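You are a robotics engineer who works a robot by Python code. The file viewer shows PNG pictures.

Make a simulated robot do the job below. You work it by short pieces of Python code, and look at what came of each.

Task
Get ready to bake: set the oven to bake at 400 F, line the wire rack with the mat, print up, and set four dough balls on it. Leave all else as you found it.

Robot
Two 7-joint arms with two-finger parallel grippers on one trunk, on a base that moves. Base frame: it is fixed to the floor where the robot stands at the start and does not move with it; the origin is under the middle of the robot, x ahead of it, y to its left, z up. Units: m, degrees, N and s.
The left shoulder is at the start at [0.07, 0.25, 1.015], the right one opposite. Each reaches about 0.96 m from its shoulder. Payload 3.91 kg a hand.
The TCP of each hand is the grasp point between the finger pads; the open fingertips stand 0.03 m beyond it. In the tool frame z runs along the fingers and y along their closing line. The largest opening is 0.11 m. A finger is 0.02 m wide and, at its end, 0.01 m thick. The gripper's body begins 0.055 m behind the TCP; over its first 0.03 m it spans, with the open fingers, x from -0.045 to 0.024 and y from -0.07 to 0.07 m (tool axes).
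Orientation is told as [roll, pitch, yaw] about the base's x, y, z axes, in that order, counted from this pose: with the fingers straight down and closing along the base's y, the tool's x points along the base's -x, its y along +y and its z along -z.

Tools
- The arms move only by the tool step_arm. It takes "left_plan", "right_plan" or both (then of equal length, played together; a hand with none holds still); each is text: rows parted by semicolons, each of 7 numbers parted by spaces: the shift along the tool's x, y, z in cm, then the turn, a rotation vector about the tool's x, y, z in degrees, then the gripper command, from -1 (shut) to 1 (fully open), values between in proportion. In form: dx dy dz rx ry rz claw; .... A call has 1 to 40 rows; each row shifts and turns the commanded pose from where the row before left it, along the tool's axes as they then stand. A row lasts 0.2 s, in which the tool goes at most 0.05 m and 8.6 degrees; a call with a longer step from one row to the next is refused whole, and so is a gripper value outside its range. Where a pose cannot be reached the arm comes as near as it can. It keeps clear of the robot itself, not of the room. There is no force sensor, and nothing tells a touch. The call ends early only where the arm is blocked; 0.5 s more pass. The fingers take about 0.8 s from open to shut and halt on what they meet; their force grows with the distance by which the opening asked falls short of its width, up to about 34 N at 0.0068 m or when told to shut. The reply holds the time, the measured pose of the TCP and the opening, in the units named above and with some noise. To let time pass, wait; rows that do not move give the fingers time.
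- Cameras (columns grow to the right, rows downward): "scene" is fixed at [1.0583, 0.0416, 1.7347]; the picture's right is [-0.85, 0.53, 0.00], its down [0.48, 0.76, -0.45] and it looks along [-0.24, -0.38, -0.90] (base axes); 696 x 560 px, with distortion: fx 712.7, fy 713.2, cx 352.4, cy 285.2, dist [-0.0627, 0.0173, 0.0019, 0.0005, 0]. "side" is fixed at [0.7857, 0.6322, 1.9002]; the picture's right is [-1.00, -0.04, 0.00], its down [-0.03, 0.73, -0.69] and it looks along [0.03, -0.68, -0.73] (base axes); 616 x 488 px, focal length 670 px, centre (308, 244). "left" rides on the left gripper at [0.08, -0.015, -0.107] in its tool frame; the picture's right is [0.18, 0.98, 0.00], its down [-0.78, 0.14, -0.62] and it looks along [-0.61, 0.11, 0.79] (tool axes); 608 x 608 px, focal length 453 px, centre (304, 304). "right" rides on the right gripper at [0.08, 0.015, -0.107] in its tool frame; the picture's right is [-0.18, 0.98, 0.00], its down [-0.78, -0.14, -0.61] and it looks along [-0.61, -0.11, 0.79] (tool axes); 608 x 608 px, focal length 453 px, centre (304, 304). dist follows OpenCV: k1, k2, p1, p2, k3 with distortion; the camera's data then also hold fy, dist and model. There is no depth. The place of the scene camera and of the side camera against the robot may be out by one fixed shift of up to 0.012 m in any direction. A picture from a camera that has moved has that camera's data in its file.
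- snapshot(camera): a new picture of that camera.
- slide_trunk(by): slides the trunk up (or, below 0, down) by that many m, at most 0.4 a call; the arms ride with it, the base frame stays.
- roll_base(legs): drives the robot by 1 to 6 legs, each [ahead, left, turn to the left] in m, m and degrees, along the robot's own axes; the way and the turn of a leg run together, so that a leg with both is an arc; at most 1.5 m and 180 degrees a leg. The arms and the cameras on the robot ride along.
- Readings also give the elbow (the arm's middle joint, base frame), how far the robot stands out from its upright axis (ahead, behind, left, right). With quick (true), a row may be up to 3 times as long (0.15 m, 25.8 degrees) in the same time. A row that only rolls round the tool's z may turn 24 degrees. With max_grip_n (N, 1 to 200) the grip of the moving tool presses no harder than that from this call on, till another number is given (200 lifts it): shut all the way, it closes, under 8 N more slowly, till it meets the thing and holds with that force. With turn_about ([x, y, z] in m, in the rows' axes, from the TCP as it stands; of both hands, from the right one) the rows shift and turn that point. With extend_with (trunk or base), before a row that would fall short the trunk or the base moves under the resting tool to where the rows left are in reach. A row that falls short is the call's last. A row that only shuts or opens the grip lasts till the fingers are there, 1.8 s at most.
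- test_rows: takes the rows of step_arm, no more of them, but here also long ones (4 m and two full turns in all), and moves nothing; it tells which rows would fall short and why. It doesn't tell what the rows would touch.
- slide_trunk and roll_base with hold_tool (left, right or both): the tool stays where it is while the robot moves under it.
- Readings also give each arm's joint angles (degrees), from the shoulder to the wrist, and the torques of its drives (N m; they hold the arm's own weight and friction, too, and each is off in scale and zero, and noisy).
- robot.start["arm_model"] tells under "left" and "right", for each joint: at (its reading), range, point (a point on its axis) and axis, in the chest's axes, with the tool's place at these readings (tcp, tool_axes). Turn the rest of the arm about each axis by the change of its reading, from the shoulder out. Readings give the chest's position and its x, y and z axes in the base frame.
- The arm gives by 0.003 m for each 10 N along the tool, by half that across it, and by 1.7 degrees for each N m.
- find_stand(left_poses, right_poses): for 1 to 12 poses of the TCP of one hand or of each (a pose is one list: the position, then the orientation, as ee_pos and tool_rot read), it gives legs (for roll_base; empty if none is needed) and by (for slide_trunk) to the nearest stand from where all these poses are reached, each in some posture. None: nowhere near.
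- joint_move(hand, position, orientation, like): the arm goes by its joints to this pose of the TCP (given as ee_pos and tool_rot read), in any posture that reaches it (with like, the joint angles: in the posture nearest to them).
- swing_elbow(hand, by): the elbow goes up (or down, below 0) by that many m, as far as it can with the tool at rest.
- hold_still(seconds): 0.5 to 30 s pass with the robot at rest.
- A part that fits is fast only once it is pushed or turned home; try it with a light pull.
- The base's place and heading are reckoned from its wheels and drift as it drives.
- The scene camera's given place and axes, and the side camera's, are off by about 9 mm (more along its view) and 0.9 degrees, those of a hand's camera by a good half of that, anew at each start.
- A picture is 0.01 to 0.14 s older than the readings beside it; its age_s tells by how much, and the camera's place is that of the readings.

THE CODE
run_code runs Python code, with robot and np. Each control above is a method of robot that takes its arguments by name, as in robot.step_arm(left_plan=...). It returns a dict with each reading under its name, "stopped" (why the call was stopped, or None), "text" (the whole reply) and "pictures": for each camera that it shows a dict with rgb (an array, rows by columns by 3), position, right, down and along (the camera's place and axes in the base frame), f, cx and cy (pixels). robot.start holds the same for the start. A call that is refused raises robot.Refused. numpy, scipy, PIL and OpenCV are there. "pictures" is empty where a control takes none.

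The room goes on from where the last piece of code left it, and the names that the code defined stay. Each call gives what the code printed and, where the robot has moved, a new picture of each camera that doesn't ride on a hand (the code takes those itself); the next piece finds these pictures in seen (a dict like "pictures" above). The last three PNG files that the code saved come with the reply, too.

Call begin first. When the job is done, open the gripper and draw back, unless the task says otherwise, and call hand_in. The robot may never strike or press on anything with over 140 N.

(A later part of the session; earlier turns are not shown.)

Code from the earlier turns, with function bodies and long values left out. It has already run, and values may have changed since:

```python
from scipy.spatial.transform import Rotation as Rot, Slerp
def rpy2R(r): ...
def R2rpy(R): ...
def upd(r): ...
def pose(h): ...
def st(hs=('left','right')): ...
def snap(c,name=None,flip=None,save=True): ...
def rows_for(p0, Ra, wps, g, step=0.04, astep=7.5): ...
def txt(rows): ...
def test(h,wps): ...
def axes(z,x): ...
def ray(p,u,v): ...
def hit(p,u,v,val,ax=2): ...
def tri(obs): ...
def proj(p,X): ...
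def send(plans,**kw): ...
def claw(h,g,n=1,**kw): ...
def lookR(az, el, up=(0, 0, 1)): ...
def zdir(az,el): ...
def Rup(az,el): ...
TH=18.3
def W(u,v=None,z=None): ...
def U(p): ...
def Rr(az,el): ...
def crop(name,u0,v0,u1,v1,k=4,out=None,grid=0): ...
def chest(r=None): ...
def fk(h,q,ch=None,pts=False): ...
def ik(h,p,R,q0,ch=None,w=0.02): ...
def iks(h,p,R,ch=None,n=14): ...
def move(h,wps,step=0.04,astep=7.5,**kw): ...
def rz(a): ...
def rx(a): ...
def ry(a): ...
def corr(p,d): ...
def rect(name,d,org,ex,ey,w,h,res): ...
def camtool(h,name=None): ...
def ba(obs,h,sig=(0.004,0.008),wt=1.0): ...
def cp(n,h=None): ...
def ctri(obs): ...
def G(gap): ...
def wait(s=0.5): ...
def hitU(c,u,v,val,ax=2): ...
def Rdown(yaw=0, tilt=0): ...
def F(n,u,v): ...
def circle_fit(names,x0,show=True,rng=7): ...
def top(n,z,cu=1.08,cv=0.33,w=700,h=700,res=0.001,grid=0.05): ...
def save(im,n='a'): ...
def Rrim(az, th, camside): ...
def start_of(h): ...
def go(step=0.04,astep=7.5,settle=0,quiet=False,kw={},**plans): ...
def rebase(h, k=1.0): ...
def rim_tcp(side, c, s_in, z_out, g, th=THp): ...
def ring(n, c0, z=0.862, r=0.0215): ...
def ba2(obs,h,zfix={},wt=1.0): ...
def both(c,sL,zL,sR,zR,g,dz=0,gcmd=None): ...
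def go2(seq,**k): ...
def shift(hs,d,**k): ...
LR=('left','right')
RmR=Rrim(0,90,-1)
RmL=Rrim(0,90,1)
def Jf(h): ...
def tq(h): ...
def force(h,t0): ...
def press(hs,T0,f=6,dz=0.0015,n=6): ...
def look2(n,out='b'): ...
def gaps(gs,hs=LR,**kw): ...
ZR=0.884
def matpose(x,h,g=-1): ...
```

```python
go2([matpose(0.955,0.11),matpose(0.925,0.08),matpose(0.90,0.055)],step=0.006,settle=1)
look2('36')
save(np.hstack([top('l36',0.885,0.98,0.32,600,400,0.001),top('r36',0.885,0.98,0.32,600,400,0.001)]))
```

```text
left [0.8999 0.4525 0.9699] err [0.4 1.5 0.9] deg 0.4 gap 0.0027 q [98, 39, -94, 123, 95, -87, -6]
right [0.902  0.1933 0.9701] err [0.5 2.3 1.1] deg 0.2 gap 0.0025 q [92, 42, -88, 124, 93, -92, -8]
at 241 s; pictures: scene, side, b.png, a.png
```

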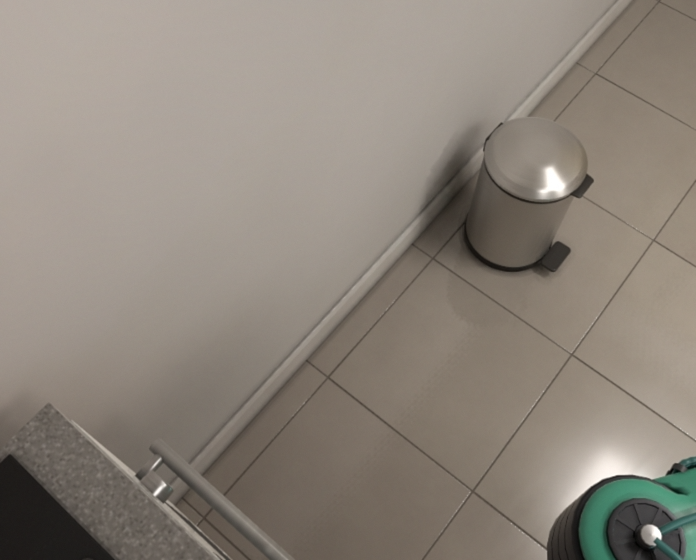

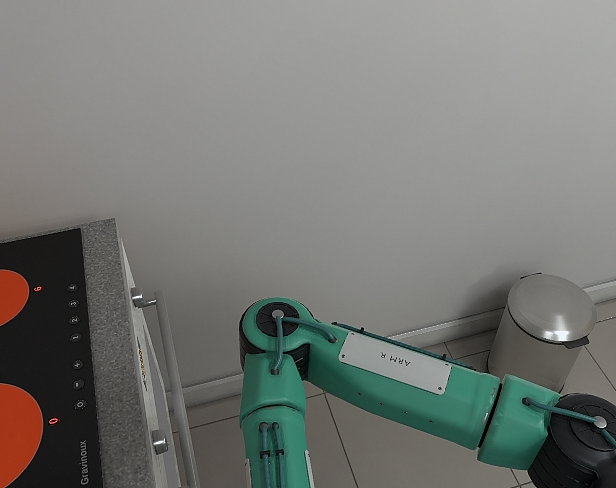

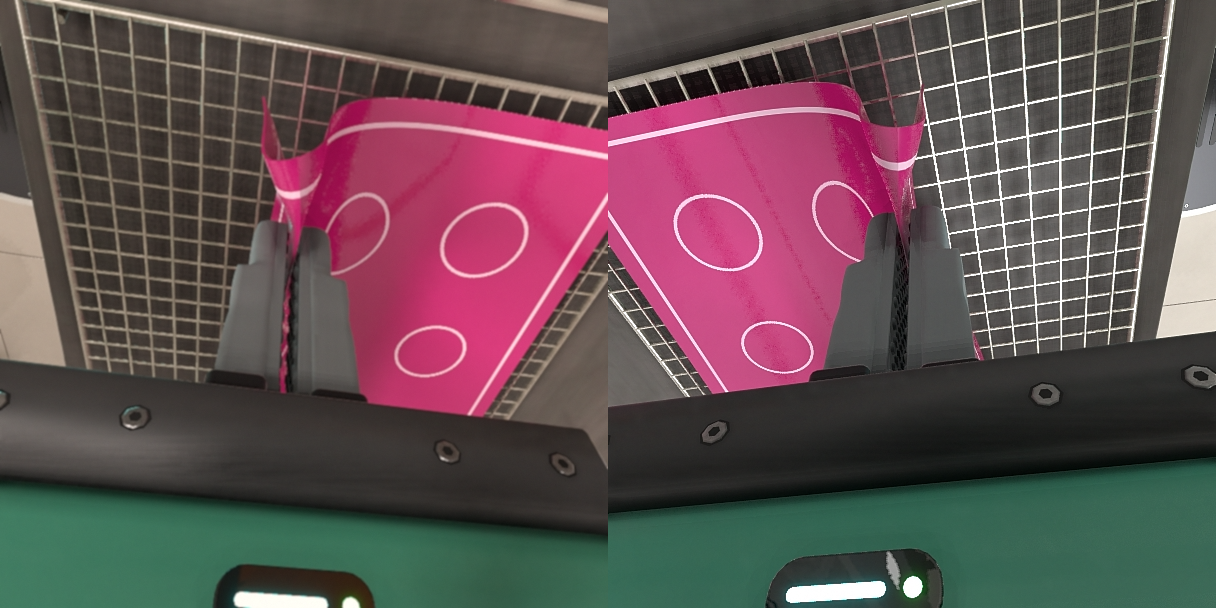

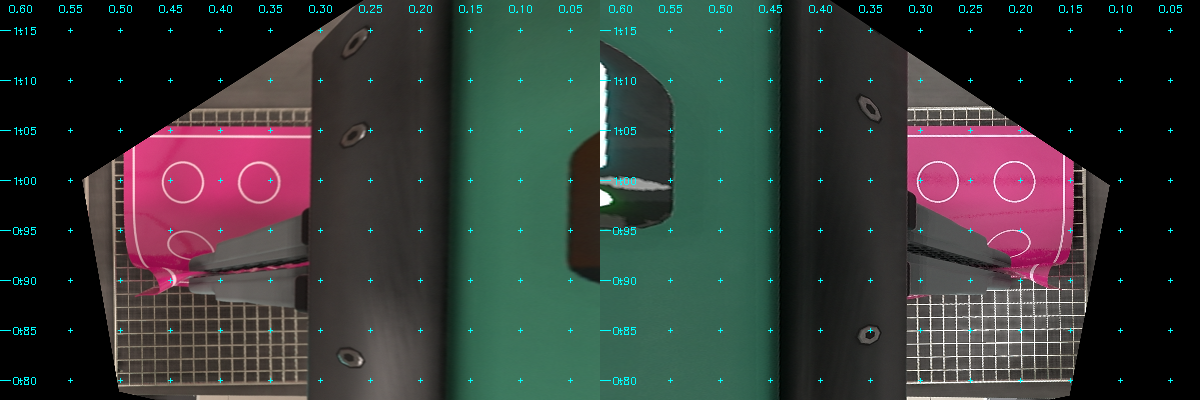

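```python
go2([matpose(0.96,0.11),matpose(1.02,0.16),matpose(1.06,0.192),matpose(1.08,0.192)],step=0.01,settle=3)
go2([matpose(1.055,0.176),matpose(1.02,0.15),matpose(0.975,0.11),matpose(0.937,0.08),matpose(0.91,0.055)],step=0.008,settle=1)
look2('37')
save(np.hstack([top('l37',0.884,0.98,0.32,600,400,0.001),top('r37',0.884,0.98,0.32,600,400,0.001)]))
```

```text
left [1.0806 0.4502 1.1057] err [ 1.1 -0.8 -0.3] deg 0.4 gap 0.0027 q [106, 28, -89, 85, 103, -99, -32]
right [1.0831 0.1939 1.1063] err [1.6 2.9 0.3] deg 0.2 gap 0.0025 q [102, 29, -83, 84, 99, -103, -33]
left [0.9112 0.4503 0.967 ] err [ 1.7 -0.7 -2. ] deg 0.4 gap 0.0027 q [97, 39, -94, 121, 94, -87, -8]
right [0.9122 0.1923 0.9686] err [ 0.7  1.3 -0.4] deg 0.2 gap 0.0025 q [92, 42, -88, 122, 92, -92, -10]
at 254 s; pictures: scene, side, b.png, a.png
```

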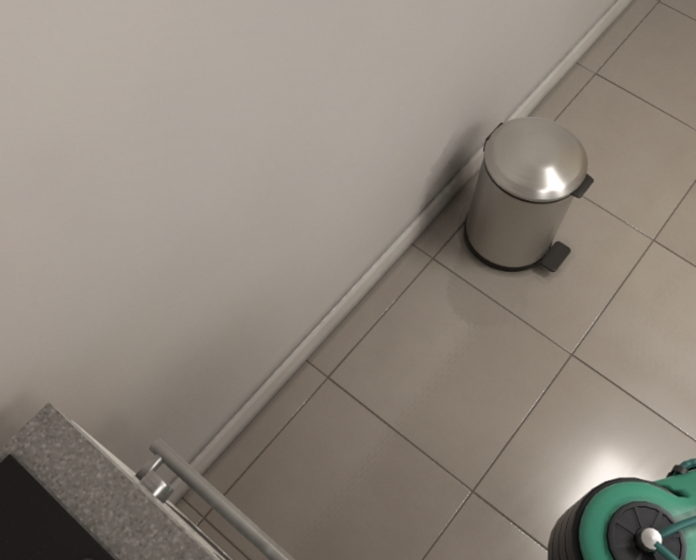

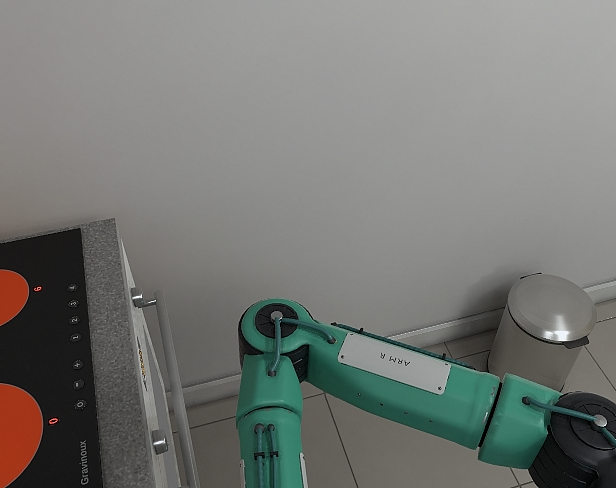

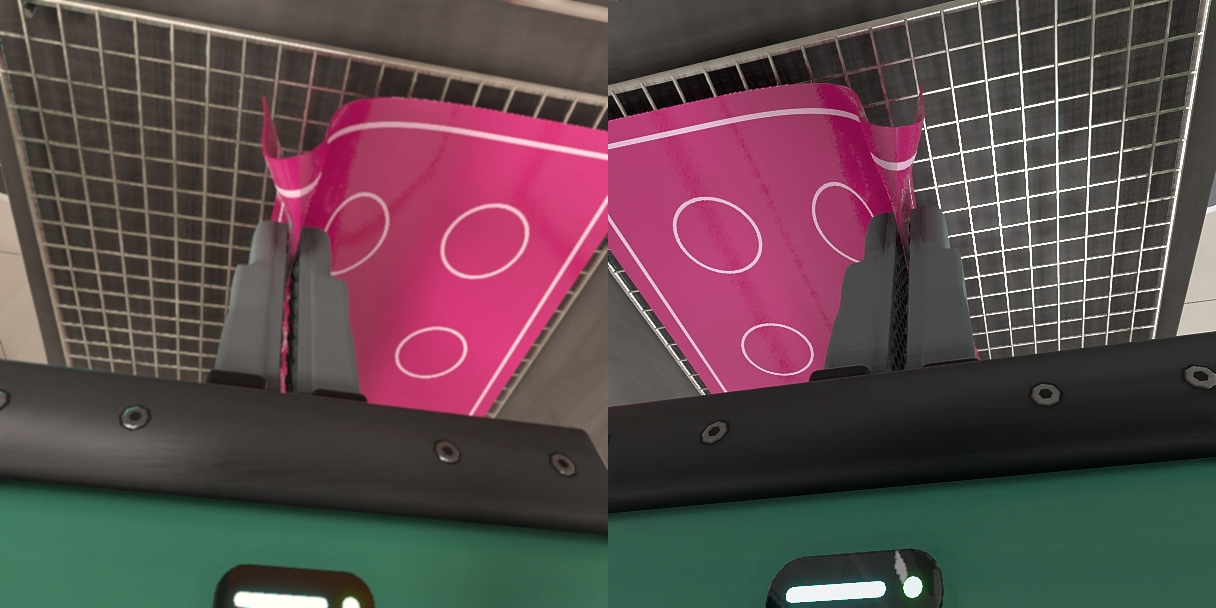

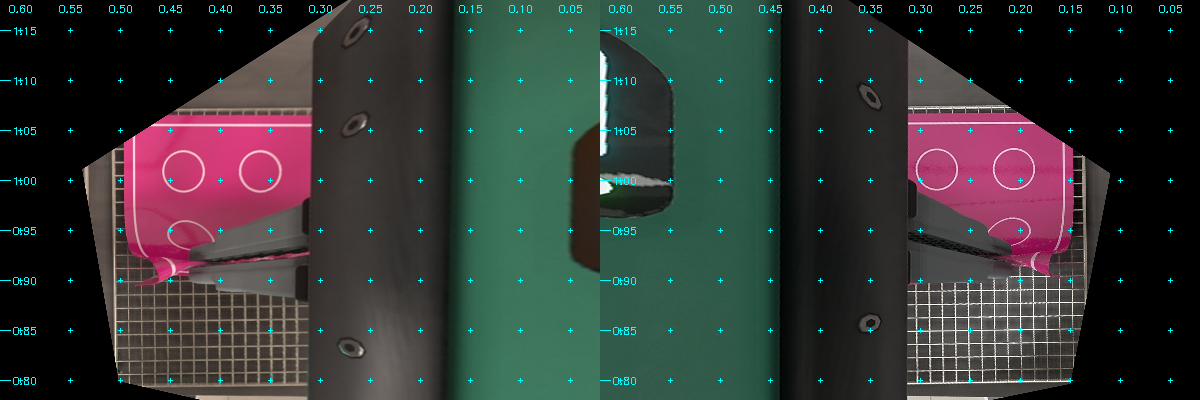

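```python
go2([matpose(0.892,0.025)],step=0.006,settle=1)
look2('38','a')
go2([matpose(0.896,0.014),matpose(0.902,0.005)],step=0.004,settle=1)
look2('39')
```

```text
left [0.8934 0.4524 0.9397] err [1.9 1.4 0.7] deg 0.3 gap 0.0027 q [94, 39, -96, 124, 90, -85, -5]
right [0.8962 0.1926 0.9385] err [ 2.7  1.6 -0.5] deg 0.2 gap 0.0025 q [89, 42, -90, 124, 88, -90, -8]
left [0.904  0.4512 0.9177] err [ 2.5  0.2 -1.3] deg 0.2 gap 0.0027 q [92, 39, -97, 123, 88, -84, -6]
right [0.9059 0.1921 0.919 ] err [2.4 1.1 0. ] deg 0.2 gap 0.0025 q [87, 42, -91, 123, 86, -89, -9]
at 257 s; pictures: scene, side, a.png, b.png
```

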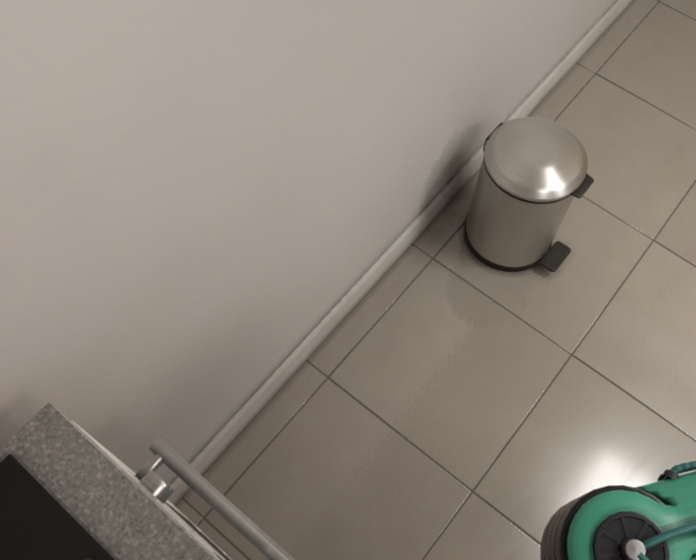

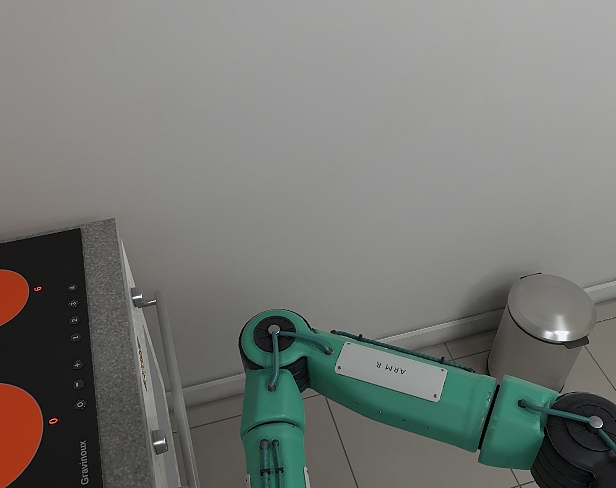

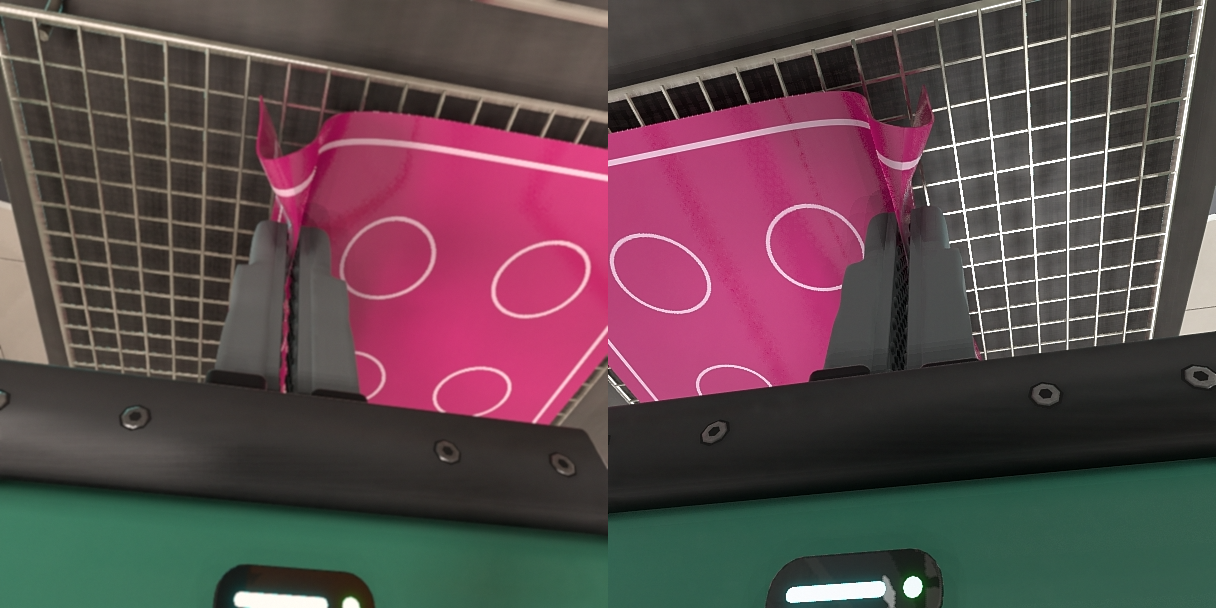

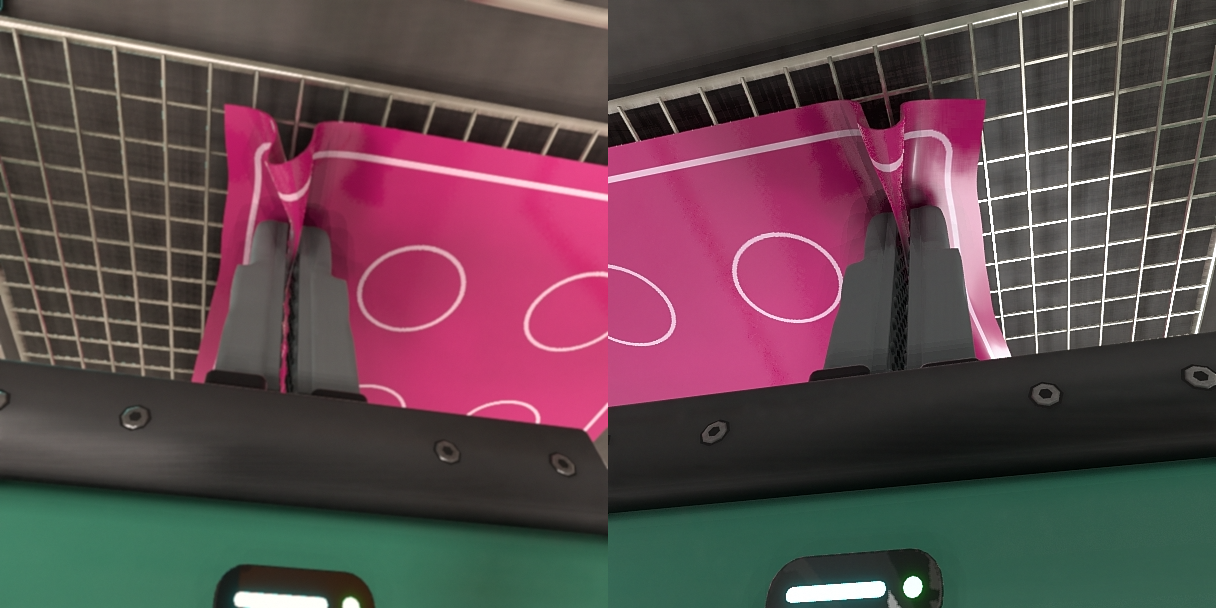

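```python
go2([matpose(0.884,0.005)],step=0.004,settle=1)
look2('40')
save(np.hstack([top('l40',0.885,0.95,0.38,600,600,0.0005),top('r40',0.885,0.95,0.26,600,600,0.0005)]))
```

```text
left [0.8847 0.453  0.9192] err [1.2 2.  0.2] deg 0.3 gap 0.0027 q [92, 39, -97, 126, 88, -84, -3]
right [0.8853 0.1928 0.9185] err [-0.2  1.8 -0.5] deg 0.2 gap 0.0025 q [86, 42, -91, 126, 86, -89, -6]
at 258 s; pictures: scene, side, b.png, a.png
```

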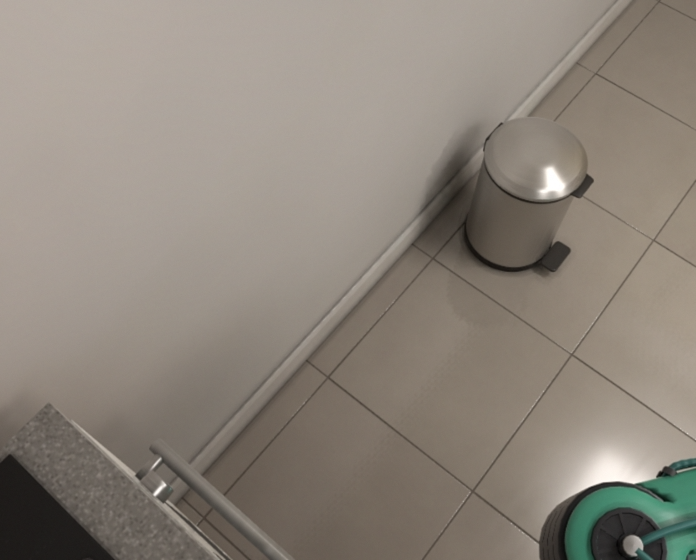

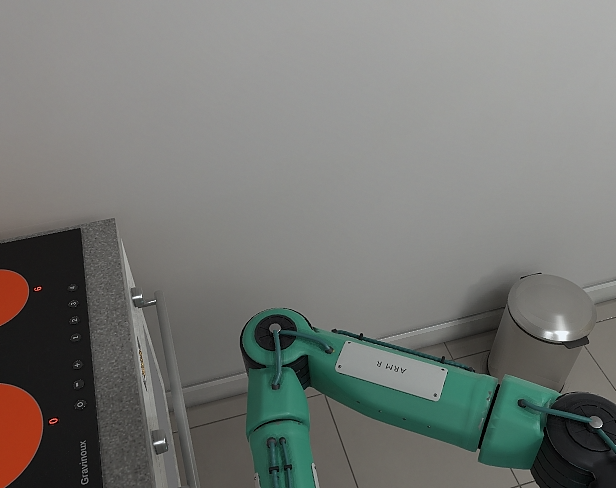

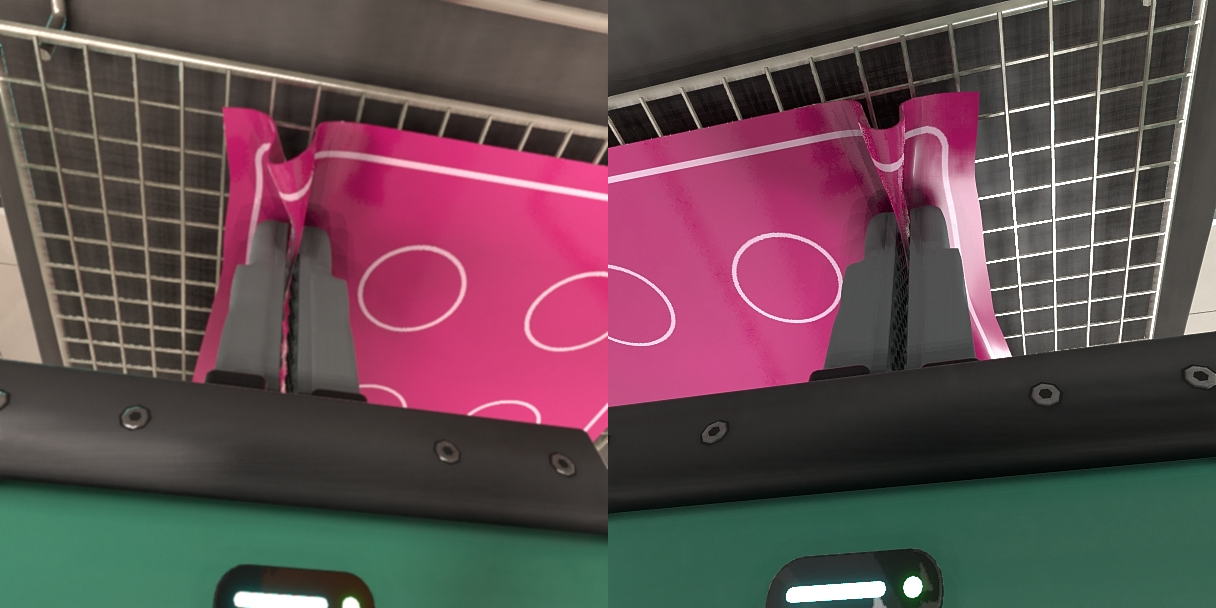

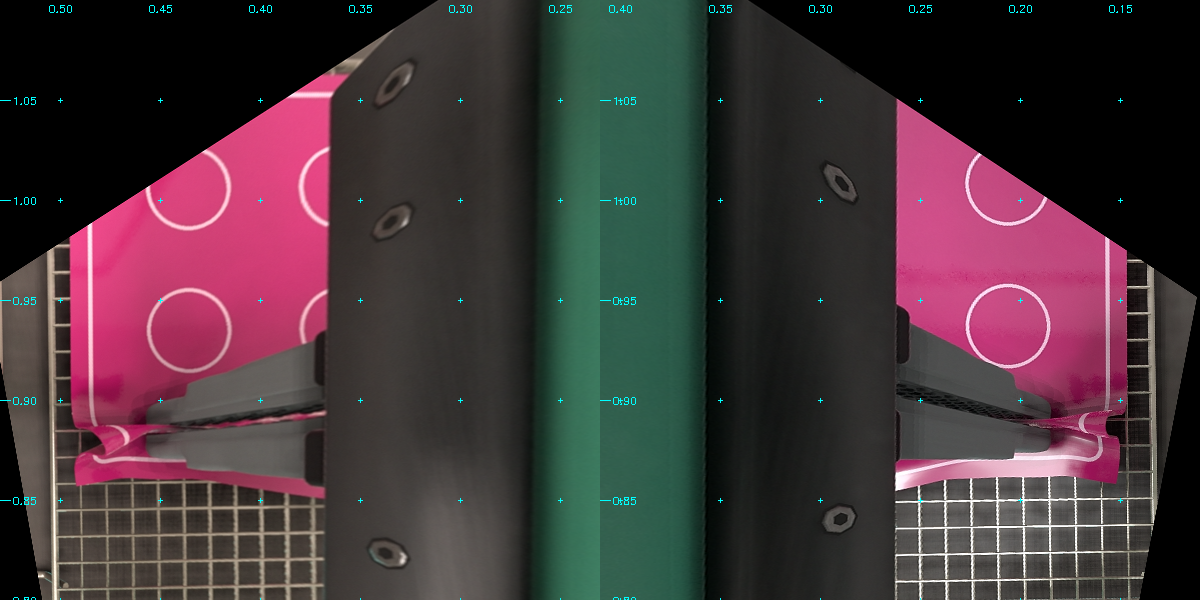

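```python
seq=[matpose(0.884-(g-0.003)/2,0.005,G(g)) for g in np.arange(0.008,0.041,0.004)]
go2(seq,step=0.01,settle=2)
look2('41','a')
seq=[matpose(0.884-(g-0.003)/2,0.005,G(g)) for g in np.arange(0.044,0.081,0.004)]
go2(seq,step=0.01,settle=2)
look2('42')
```

```text
left [0.8671 0.453  0.9187] err [ 2.1  2.  -0.3] deg 0.2 gap 0.04 q [92, 39, -97, 128, 87, -84, -1]
right [0.8683 0.1909 0.9185] err [ 1.3 -0.1 -0.5] deg 0.2 gap 0.0402 q [86, 43, -91, 129, 86, -89, -4]
left [0.8466 0.4512 0.9179] err [ 1.6  0.2 -1.1] deg 0.1 gap 0.0799 q [92, 39, -97, 131, 87, -85, 2]
right [0.8488 0.191  0.919 ] err [1.8 0.  0. ] deg 0.3 gap 0.0804 q [86, 43, -91, 132, 85, -89, -2]
at 264 s; pictures: scene, side, a.png, b.png
```

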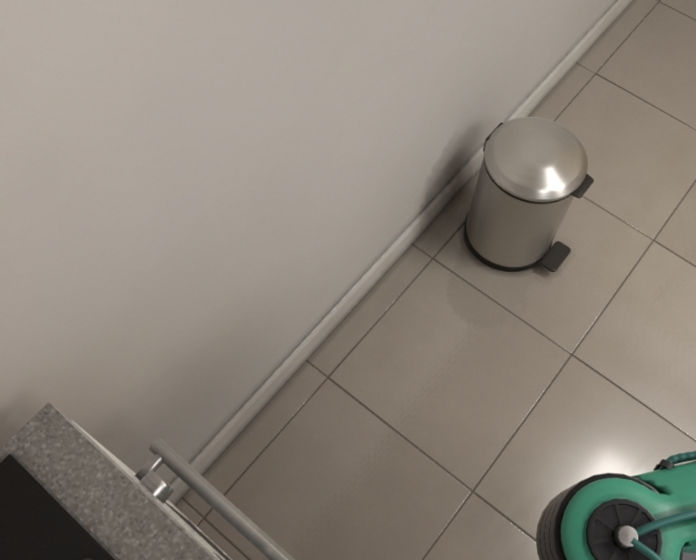

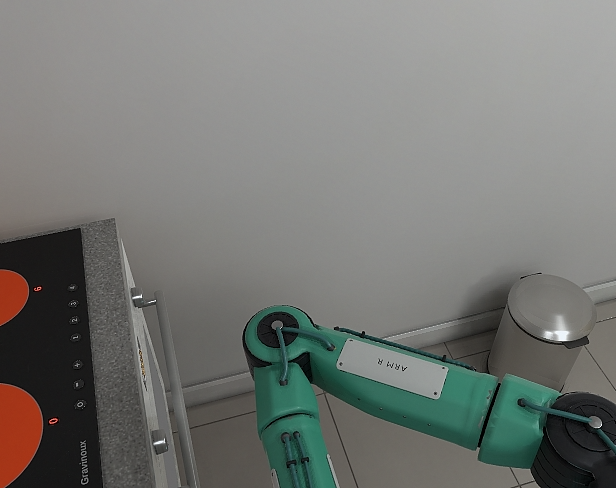

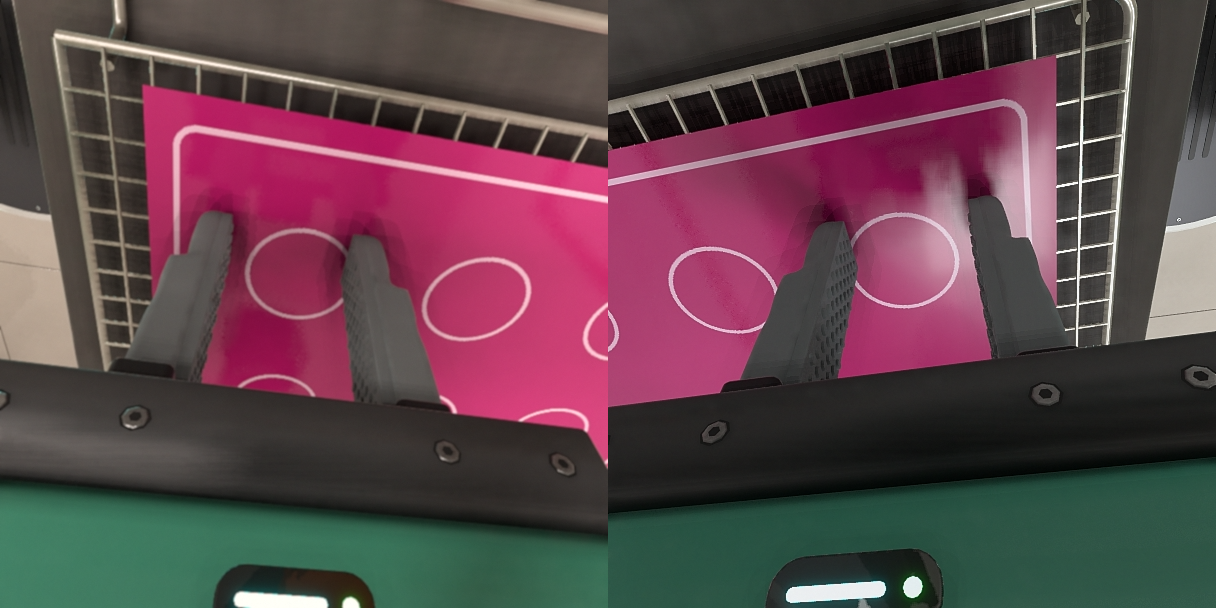

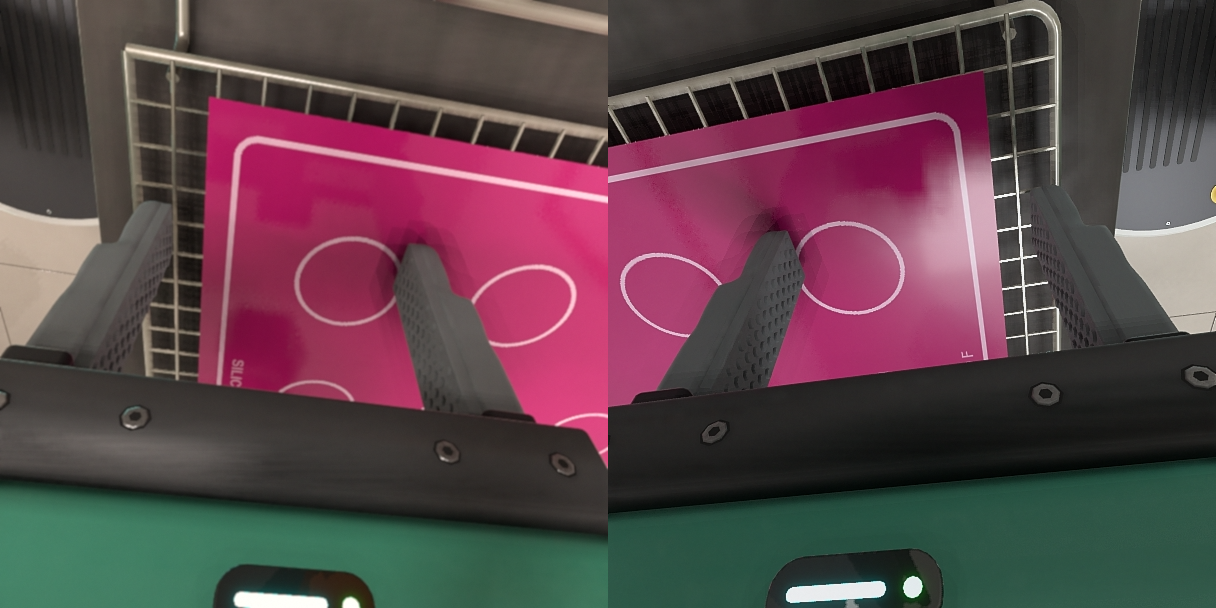

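```python
go2([matpose(0.86,0.06,G(0.08)),matpose(0.94,0.17,1)],step=0.02)
go(left=[(W(0.94,0.56,1.12),RmL)],right=[(W(0.94,0.09,1.12),RmR)],settle=1)
look2('43')
save(np.hstack([top('l43',0.885,0.94,0.32,600,400,0.001),top('r43',0.885,0.94,0.32,600,400,0.001)]))
```

```text
left [0.942  0.4508 1.0824] err [ 2.5 -0.2 -1.6] deg 0.1 gap 0.1098 q [104, 36, -85, 112, 105, -98, -12]
right [0.9432 0.1932 1.0829] err [ 1.7  2.2 -1.1] deg 0.2 gap 0.1101 q [99, 39, -79, 113, 103, -102, -14]
left [0.943  0.5616 1.1199] err [ 3.   1.6 -0.1] deg 0.0 gap 0.1098 q [106, 50, -81, 113, 108, -105, -24]
right [0.9404 0.0916 1.1194] err [ 0.4  1.6 -0.6] deg 0.3 gap 0.1101 q [106, 52, -81, 113, 108, -105, -26]
at 268 s; pictures: scene, side, b.png, a.png
```

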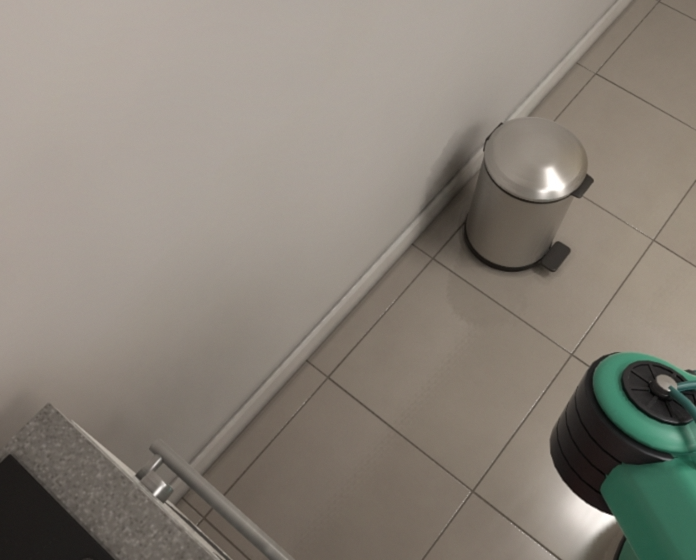

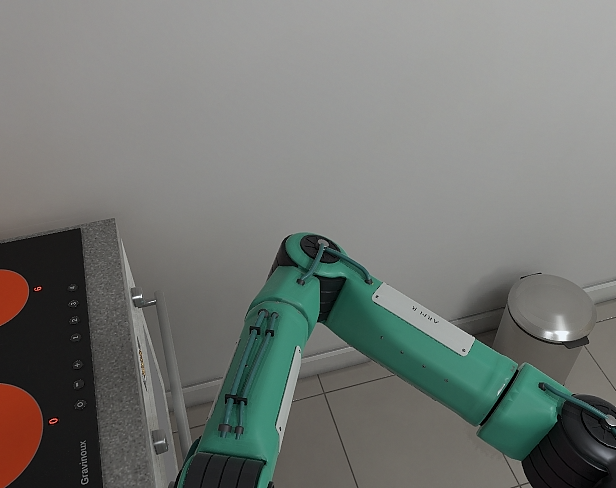

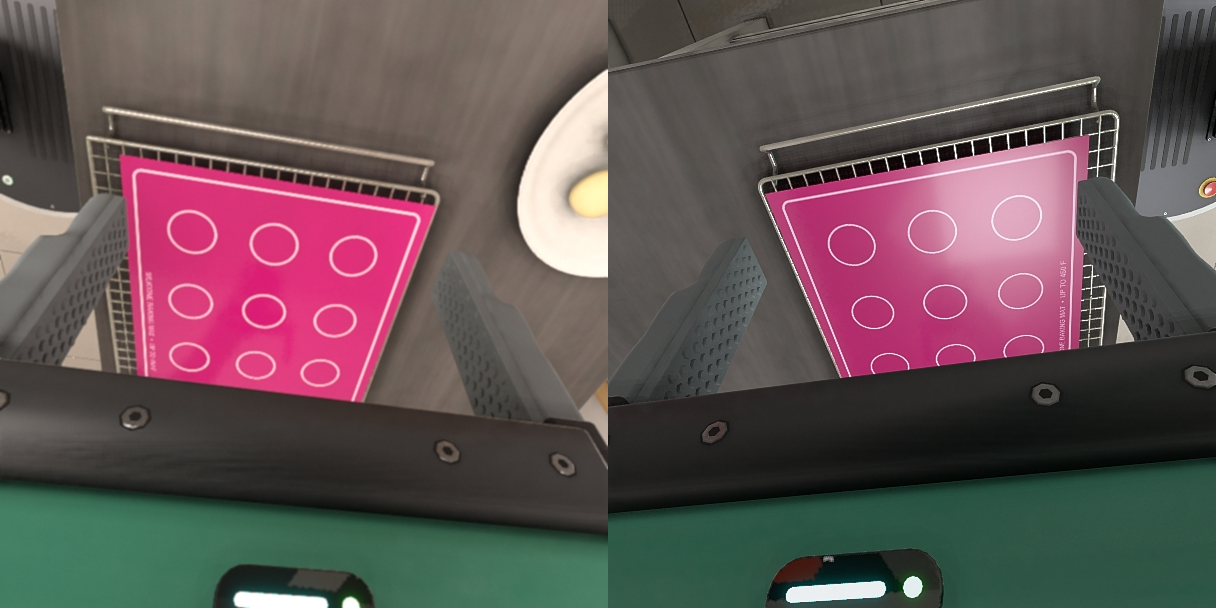

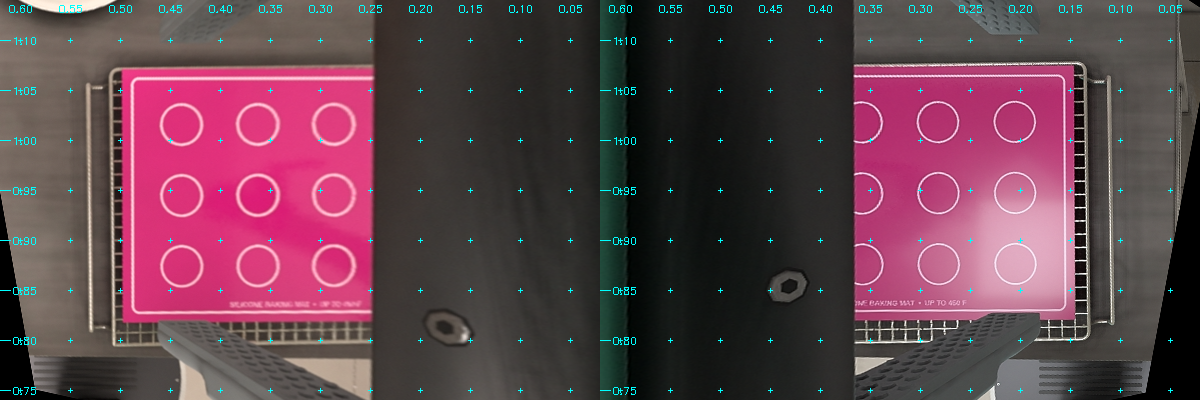

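```python
go2([matpose(0.90,0.06,G(0.02)),matpose(0.90,0.008,G(0.02))],step=0.02,settle=1)
T0={h:tq(h) for h in LR}
press(LR,T0,f=2.8,dz=0.0015,n=10)
look2('44')
```

```text
left [0.8997 0.4508 0.9197] err [ 0.2 -0.2 -2.3] deg 0.3 gap 0.0206 q [89, 39, -93, 123, 87, -87, -6]
right [0.9008 0.1933 0.9221] err [-0.7  2.3  0.1] deg 0.2 gap 0.02 q [89, 42, -92, 124, 88, -88, -8]
left cmd 0.9205 meas 0.9188 [ 4.  -2.2 -2.4]
right cmd 0.9205 meas 0.9198 [-0.9 -1.4  0.2]
left cmd 0.9190 meas 0.9183 [ 1.4  2.9 -1.8]
right cmd 0.9190 meas 0.9193 [-0.6 -2.  -0.2]
left cmd 0.9175 meas 0.9163 [-0.1  4.5 -1.4]
right cmd 0.9175 meas 0.9175 [ 0.1 -0.4 -0.4]
left cmd 0.9160 meas 0.9146 [ 1.   1.9 -2.9]
right cmd 0.9160 meas 0.9155 [ 0.  -0.  -0.8]
left cmd 0.9145 meas 0.9141 [ 1.6  2.7 -0.5]
right cmd 0.9145 meas 0.9164 [-0.2 -1.7  0.8]
left cmd 0.9130 meas 0.9143 [1.9 2.9 2.6]
right cmd 0.9130 meas 0.9163 [-1.1  0.1  4.1]
left cmd 0.9115 meas 0.9143 [0.4 2.3 9.7]
at 275 s; pictures: scene, side, b.png
```

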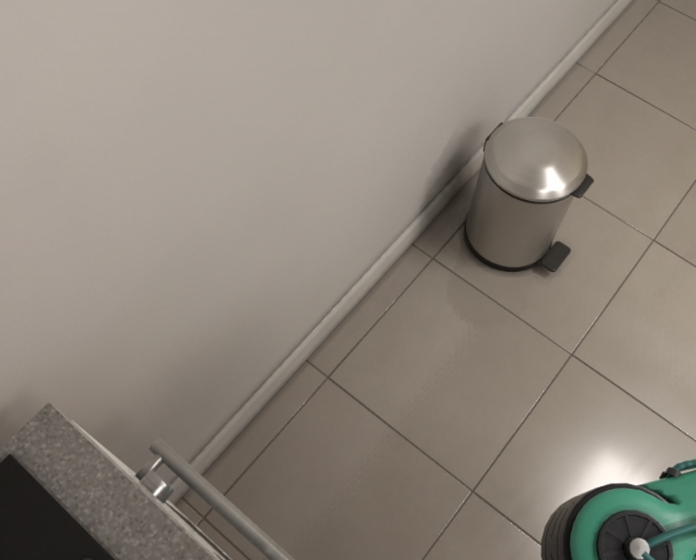

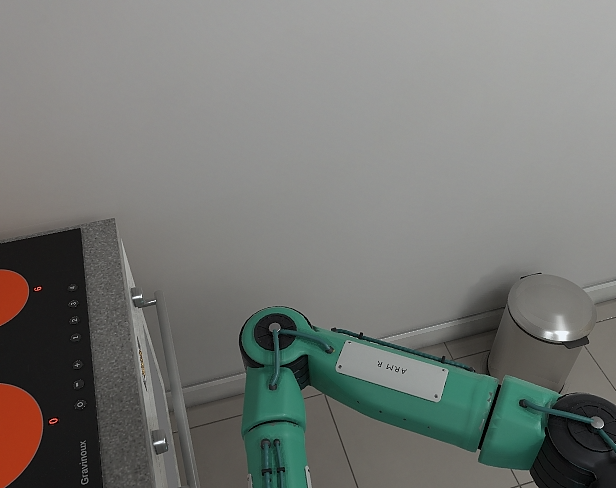

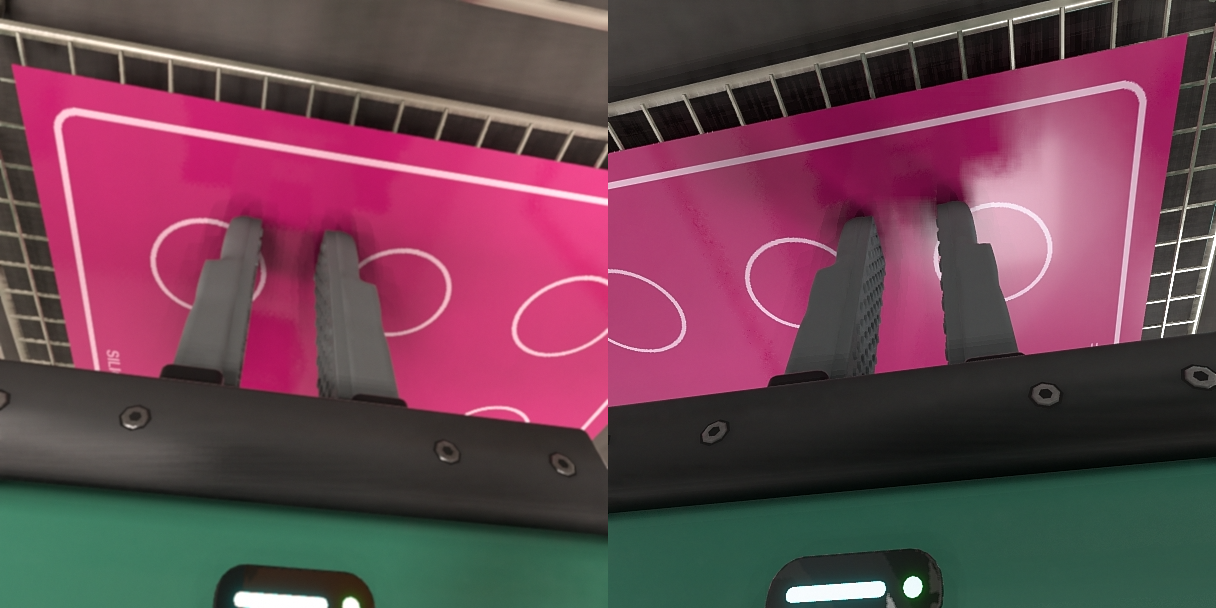

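```python
shift(['left'],[0,0,0.0017],quiet=True);shift(['right'],[0,0,0.0004],quiet=True)
print([force(h,T0[h]).round(1) for h in LR])
shift(LR,[-0.011,0,0],step=0.002,settle=1)
print([force(h,T0[h]).round(1) for h in LR])
look2('45')
shift(LR,[0,0,0.03],step=0.006)
go(left=[(W(0.92,0.5,1.05),RmL,1),(W(0.94,0.56,1.12),RmL)],right=[(W(0.92,0.15,1.05),RmR,1),(W(0.94,0.09,1.12),RmR)],settle=1)
look2('46','c')
save(np.hstack([top('l46',0.885,0.94,0.32,600,400,0.001),top('r46',0.885,0.94,0.32,600,400,0.001)]))
```

```text
[array([2.5, 1.9, 4.3]), array([-0.7, -0.1,  3.6])]
left [0.8899 0.4507 0.9148] err [ 1.4 -0.3  1.6] deg 0.2 gap 0.0204 q [88, 39, -93, 125, 86, -87, -4]
right [0.8909 0.1911 0.9142] err [0.4 0.1 0.8] deg 0.1 gap 0.02 q [88, 42, -93, 125, 86, -87, -8]
[array([4.5, 3.1, 6.1]), array([ 1.4, -2.3,  7.2])]
left [0.8891 0.4499 0.9437] err [ 0.6 -1.1  0.5] deg 0.2 gap 0.0205 q [91, 39, -91, 125, 90, -89, -4]
right [0.8931 0.1918 0.9424] err [ 2.6  0.8 -1. ] deg 0.2 gap 0.02 q [90, 42, -90, 125, 90, -90, -8]
left [0.9415 0.5602 1.118 ] err [ 1.5  0.2 -2. ] deg 0.4 gap 0.1098 q [105, 51, -80, 113, 107, -105, -24]
right [0.9414 0.0893 1.1187] err [ 1.4 -0.7 -1.3] deg 0.4 gap 0.1095 q [104, 52, -80, 113, 107, -106, -26]
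at 280 s; pictures: scene, side, b.png, c.png, a.png
```

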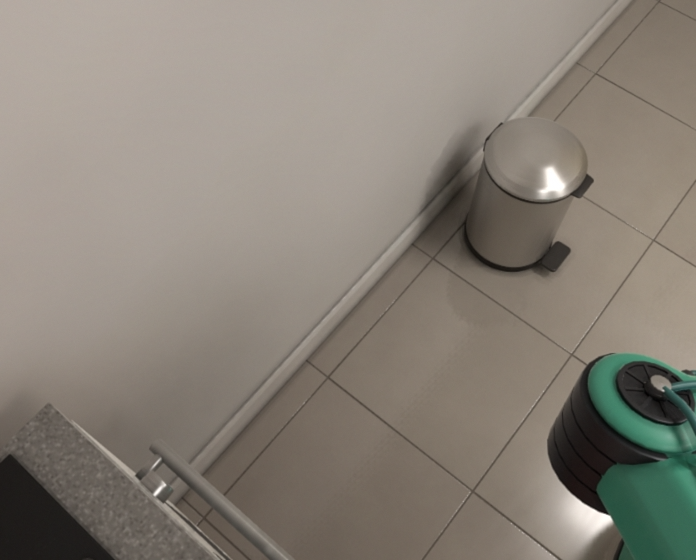

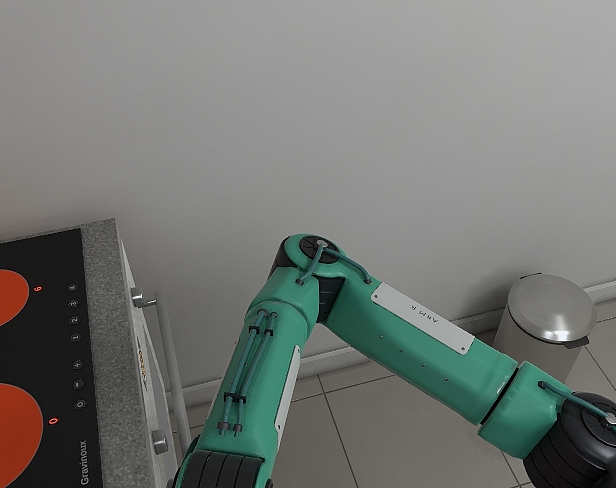

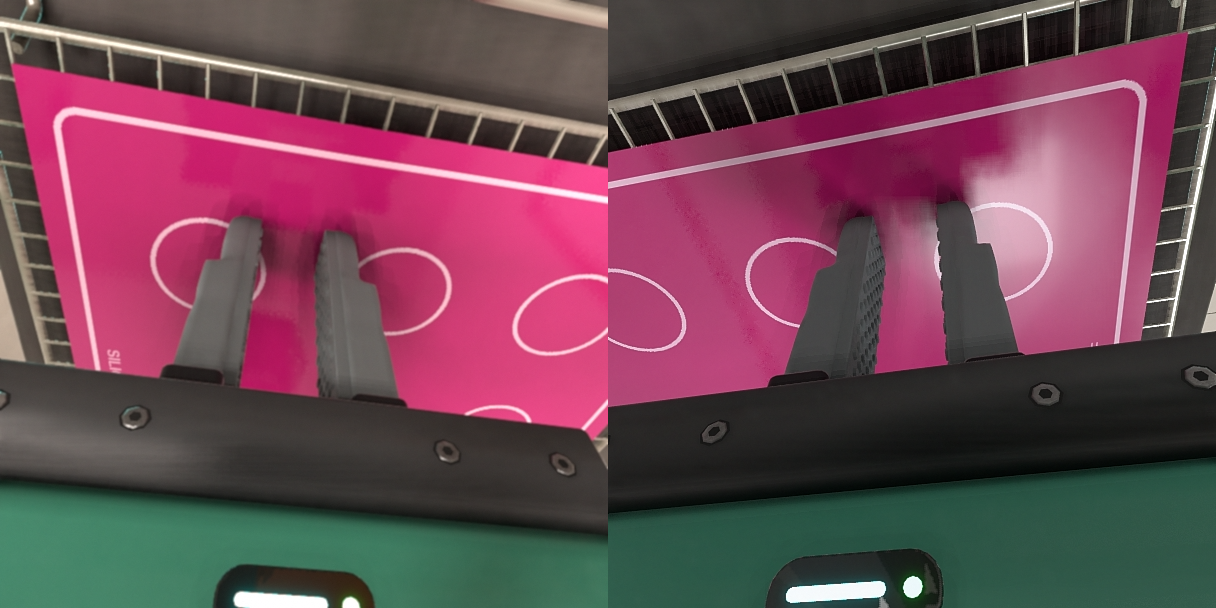

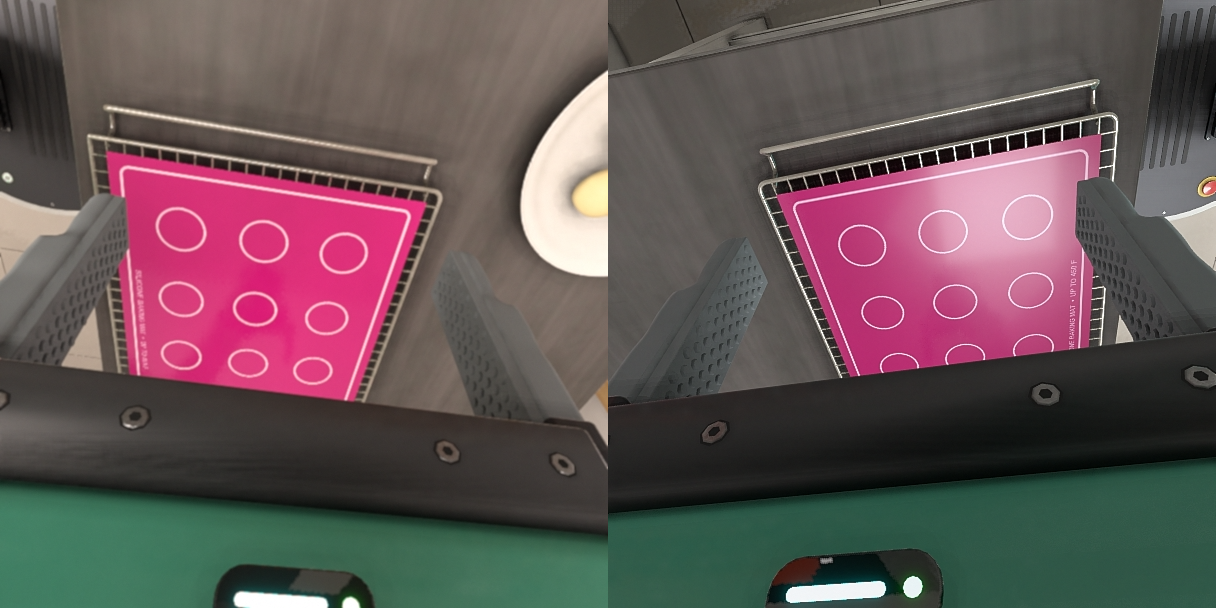

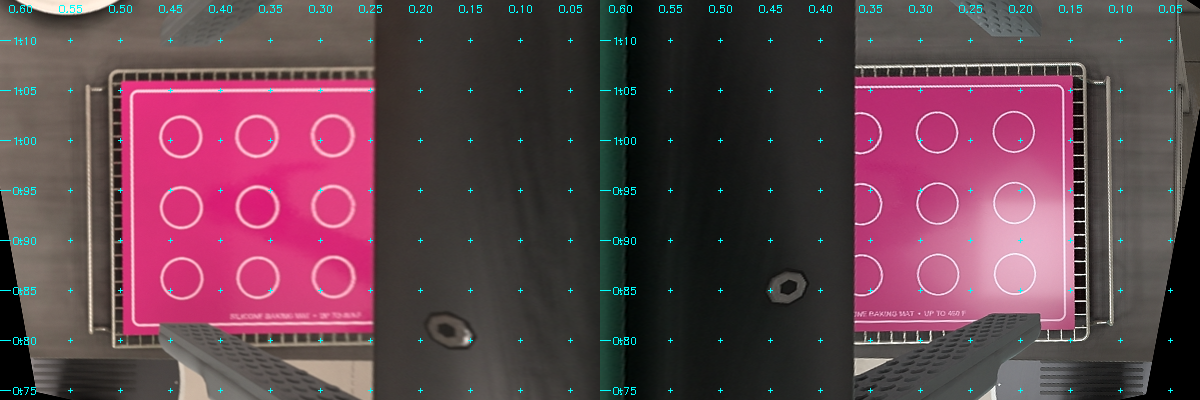

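```python
RINGS=[(1.004,0.439),(1.007,0.284),(0.864,0.362),(0.866,0.206)]
def Rb(camaz,tilt=12):
    # fingers down, leaning so that they point 'tilt' deg away from the robot; camera toward room azimuth camaz
    Rd=axes([0,0,-1],zdir(camaz+TH,0))
    return Rot.from_rotvec(W(0,-1,0)*np.radians(tilt)).as_matrix()@Rd
go(right=[(W(0.96,0.0,1.10),RmR)])
test('left',[(W(1.2,0.56,1.02),Rb(135)),(W(1.26,0.58,0.89),Rb(135)),(W(1.26,0.53,0.89),Rb(225))])
go(left=[(W(1.2,0.58,1.02),Rb(135))],settle=1);snap('left','l50')
go(left=[(W(1.2,0.53,1.0),Rb(225))],settle=1);snap('left','l51')
save(np.hstack([top('l50',0.88,1.2336,0.552,500,500,0.0005),top('l51',0.88,1.2336,0.552,500,500,0.0005)]))
```

```text
right [0.9625 0.0003 1.0977] err [ 2.5  0.3 -2.3] deg 0.4 gap 0.1095 q [105, 61, -84, 109, 104, -105, -40]
every row is in reach
left [1.2034 0.5784 1.0171] err [ 3.4 -1.6 -2.9] deg 0.3 gap 0.1098 q [94, 34, -86, 72, 84, -87, -8]
left [1.2012 0.5289 0.9975] err [ 1.2 -1.1 -2.5] deg 0.4 gap 0.1098 q [90, 30, -82, 72, 79, -88, 87]
at 287 s; pictures: scene, side, l50.png, l51.png, a.png
```

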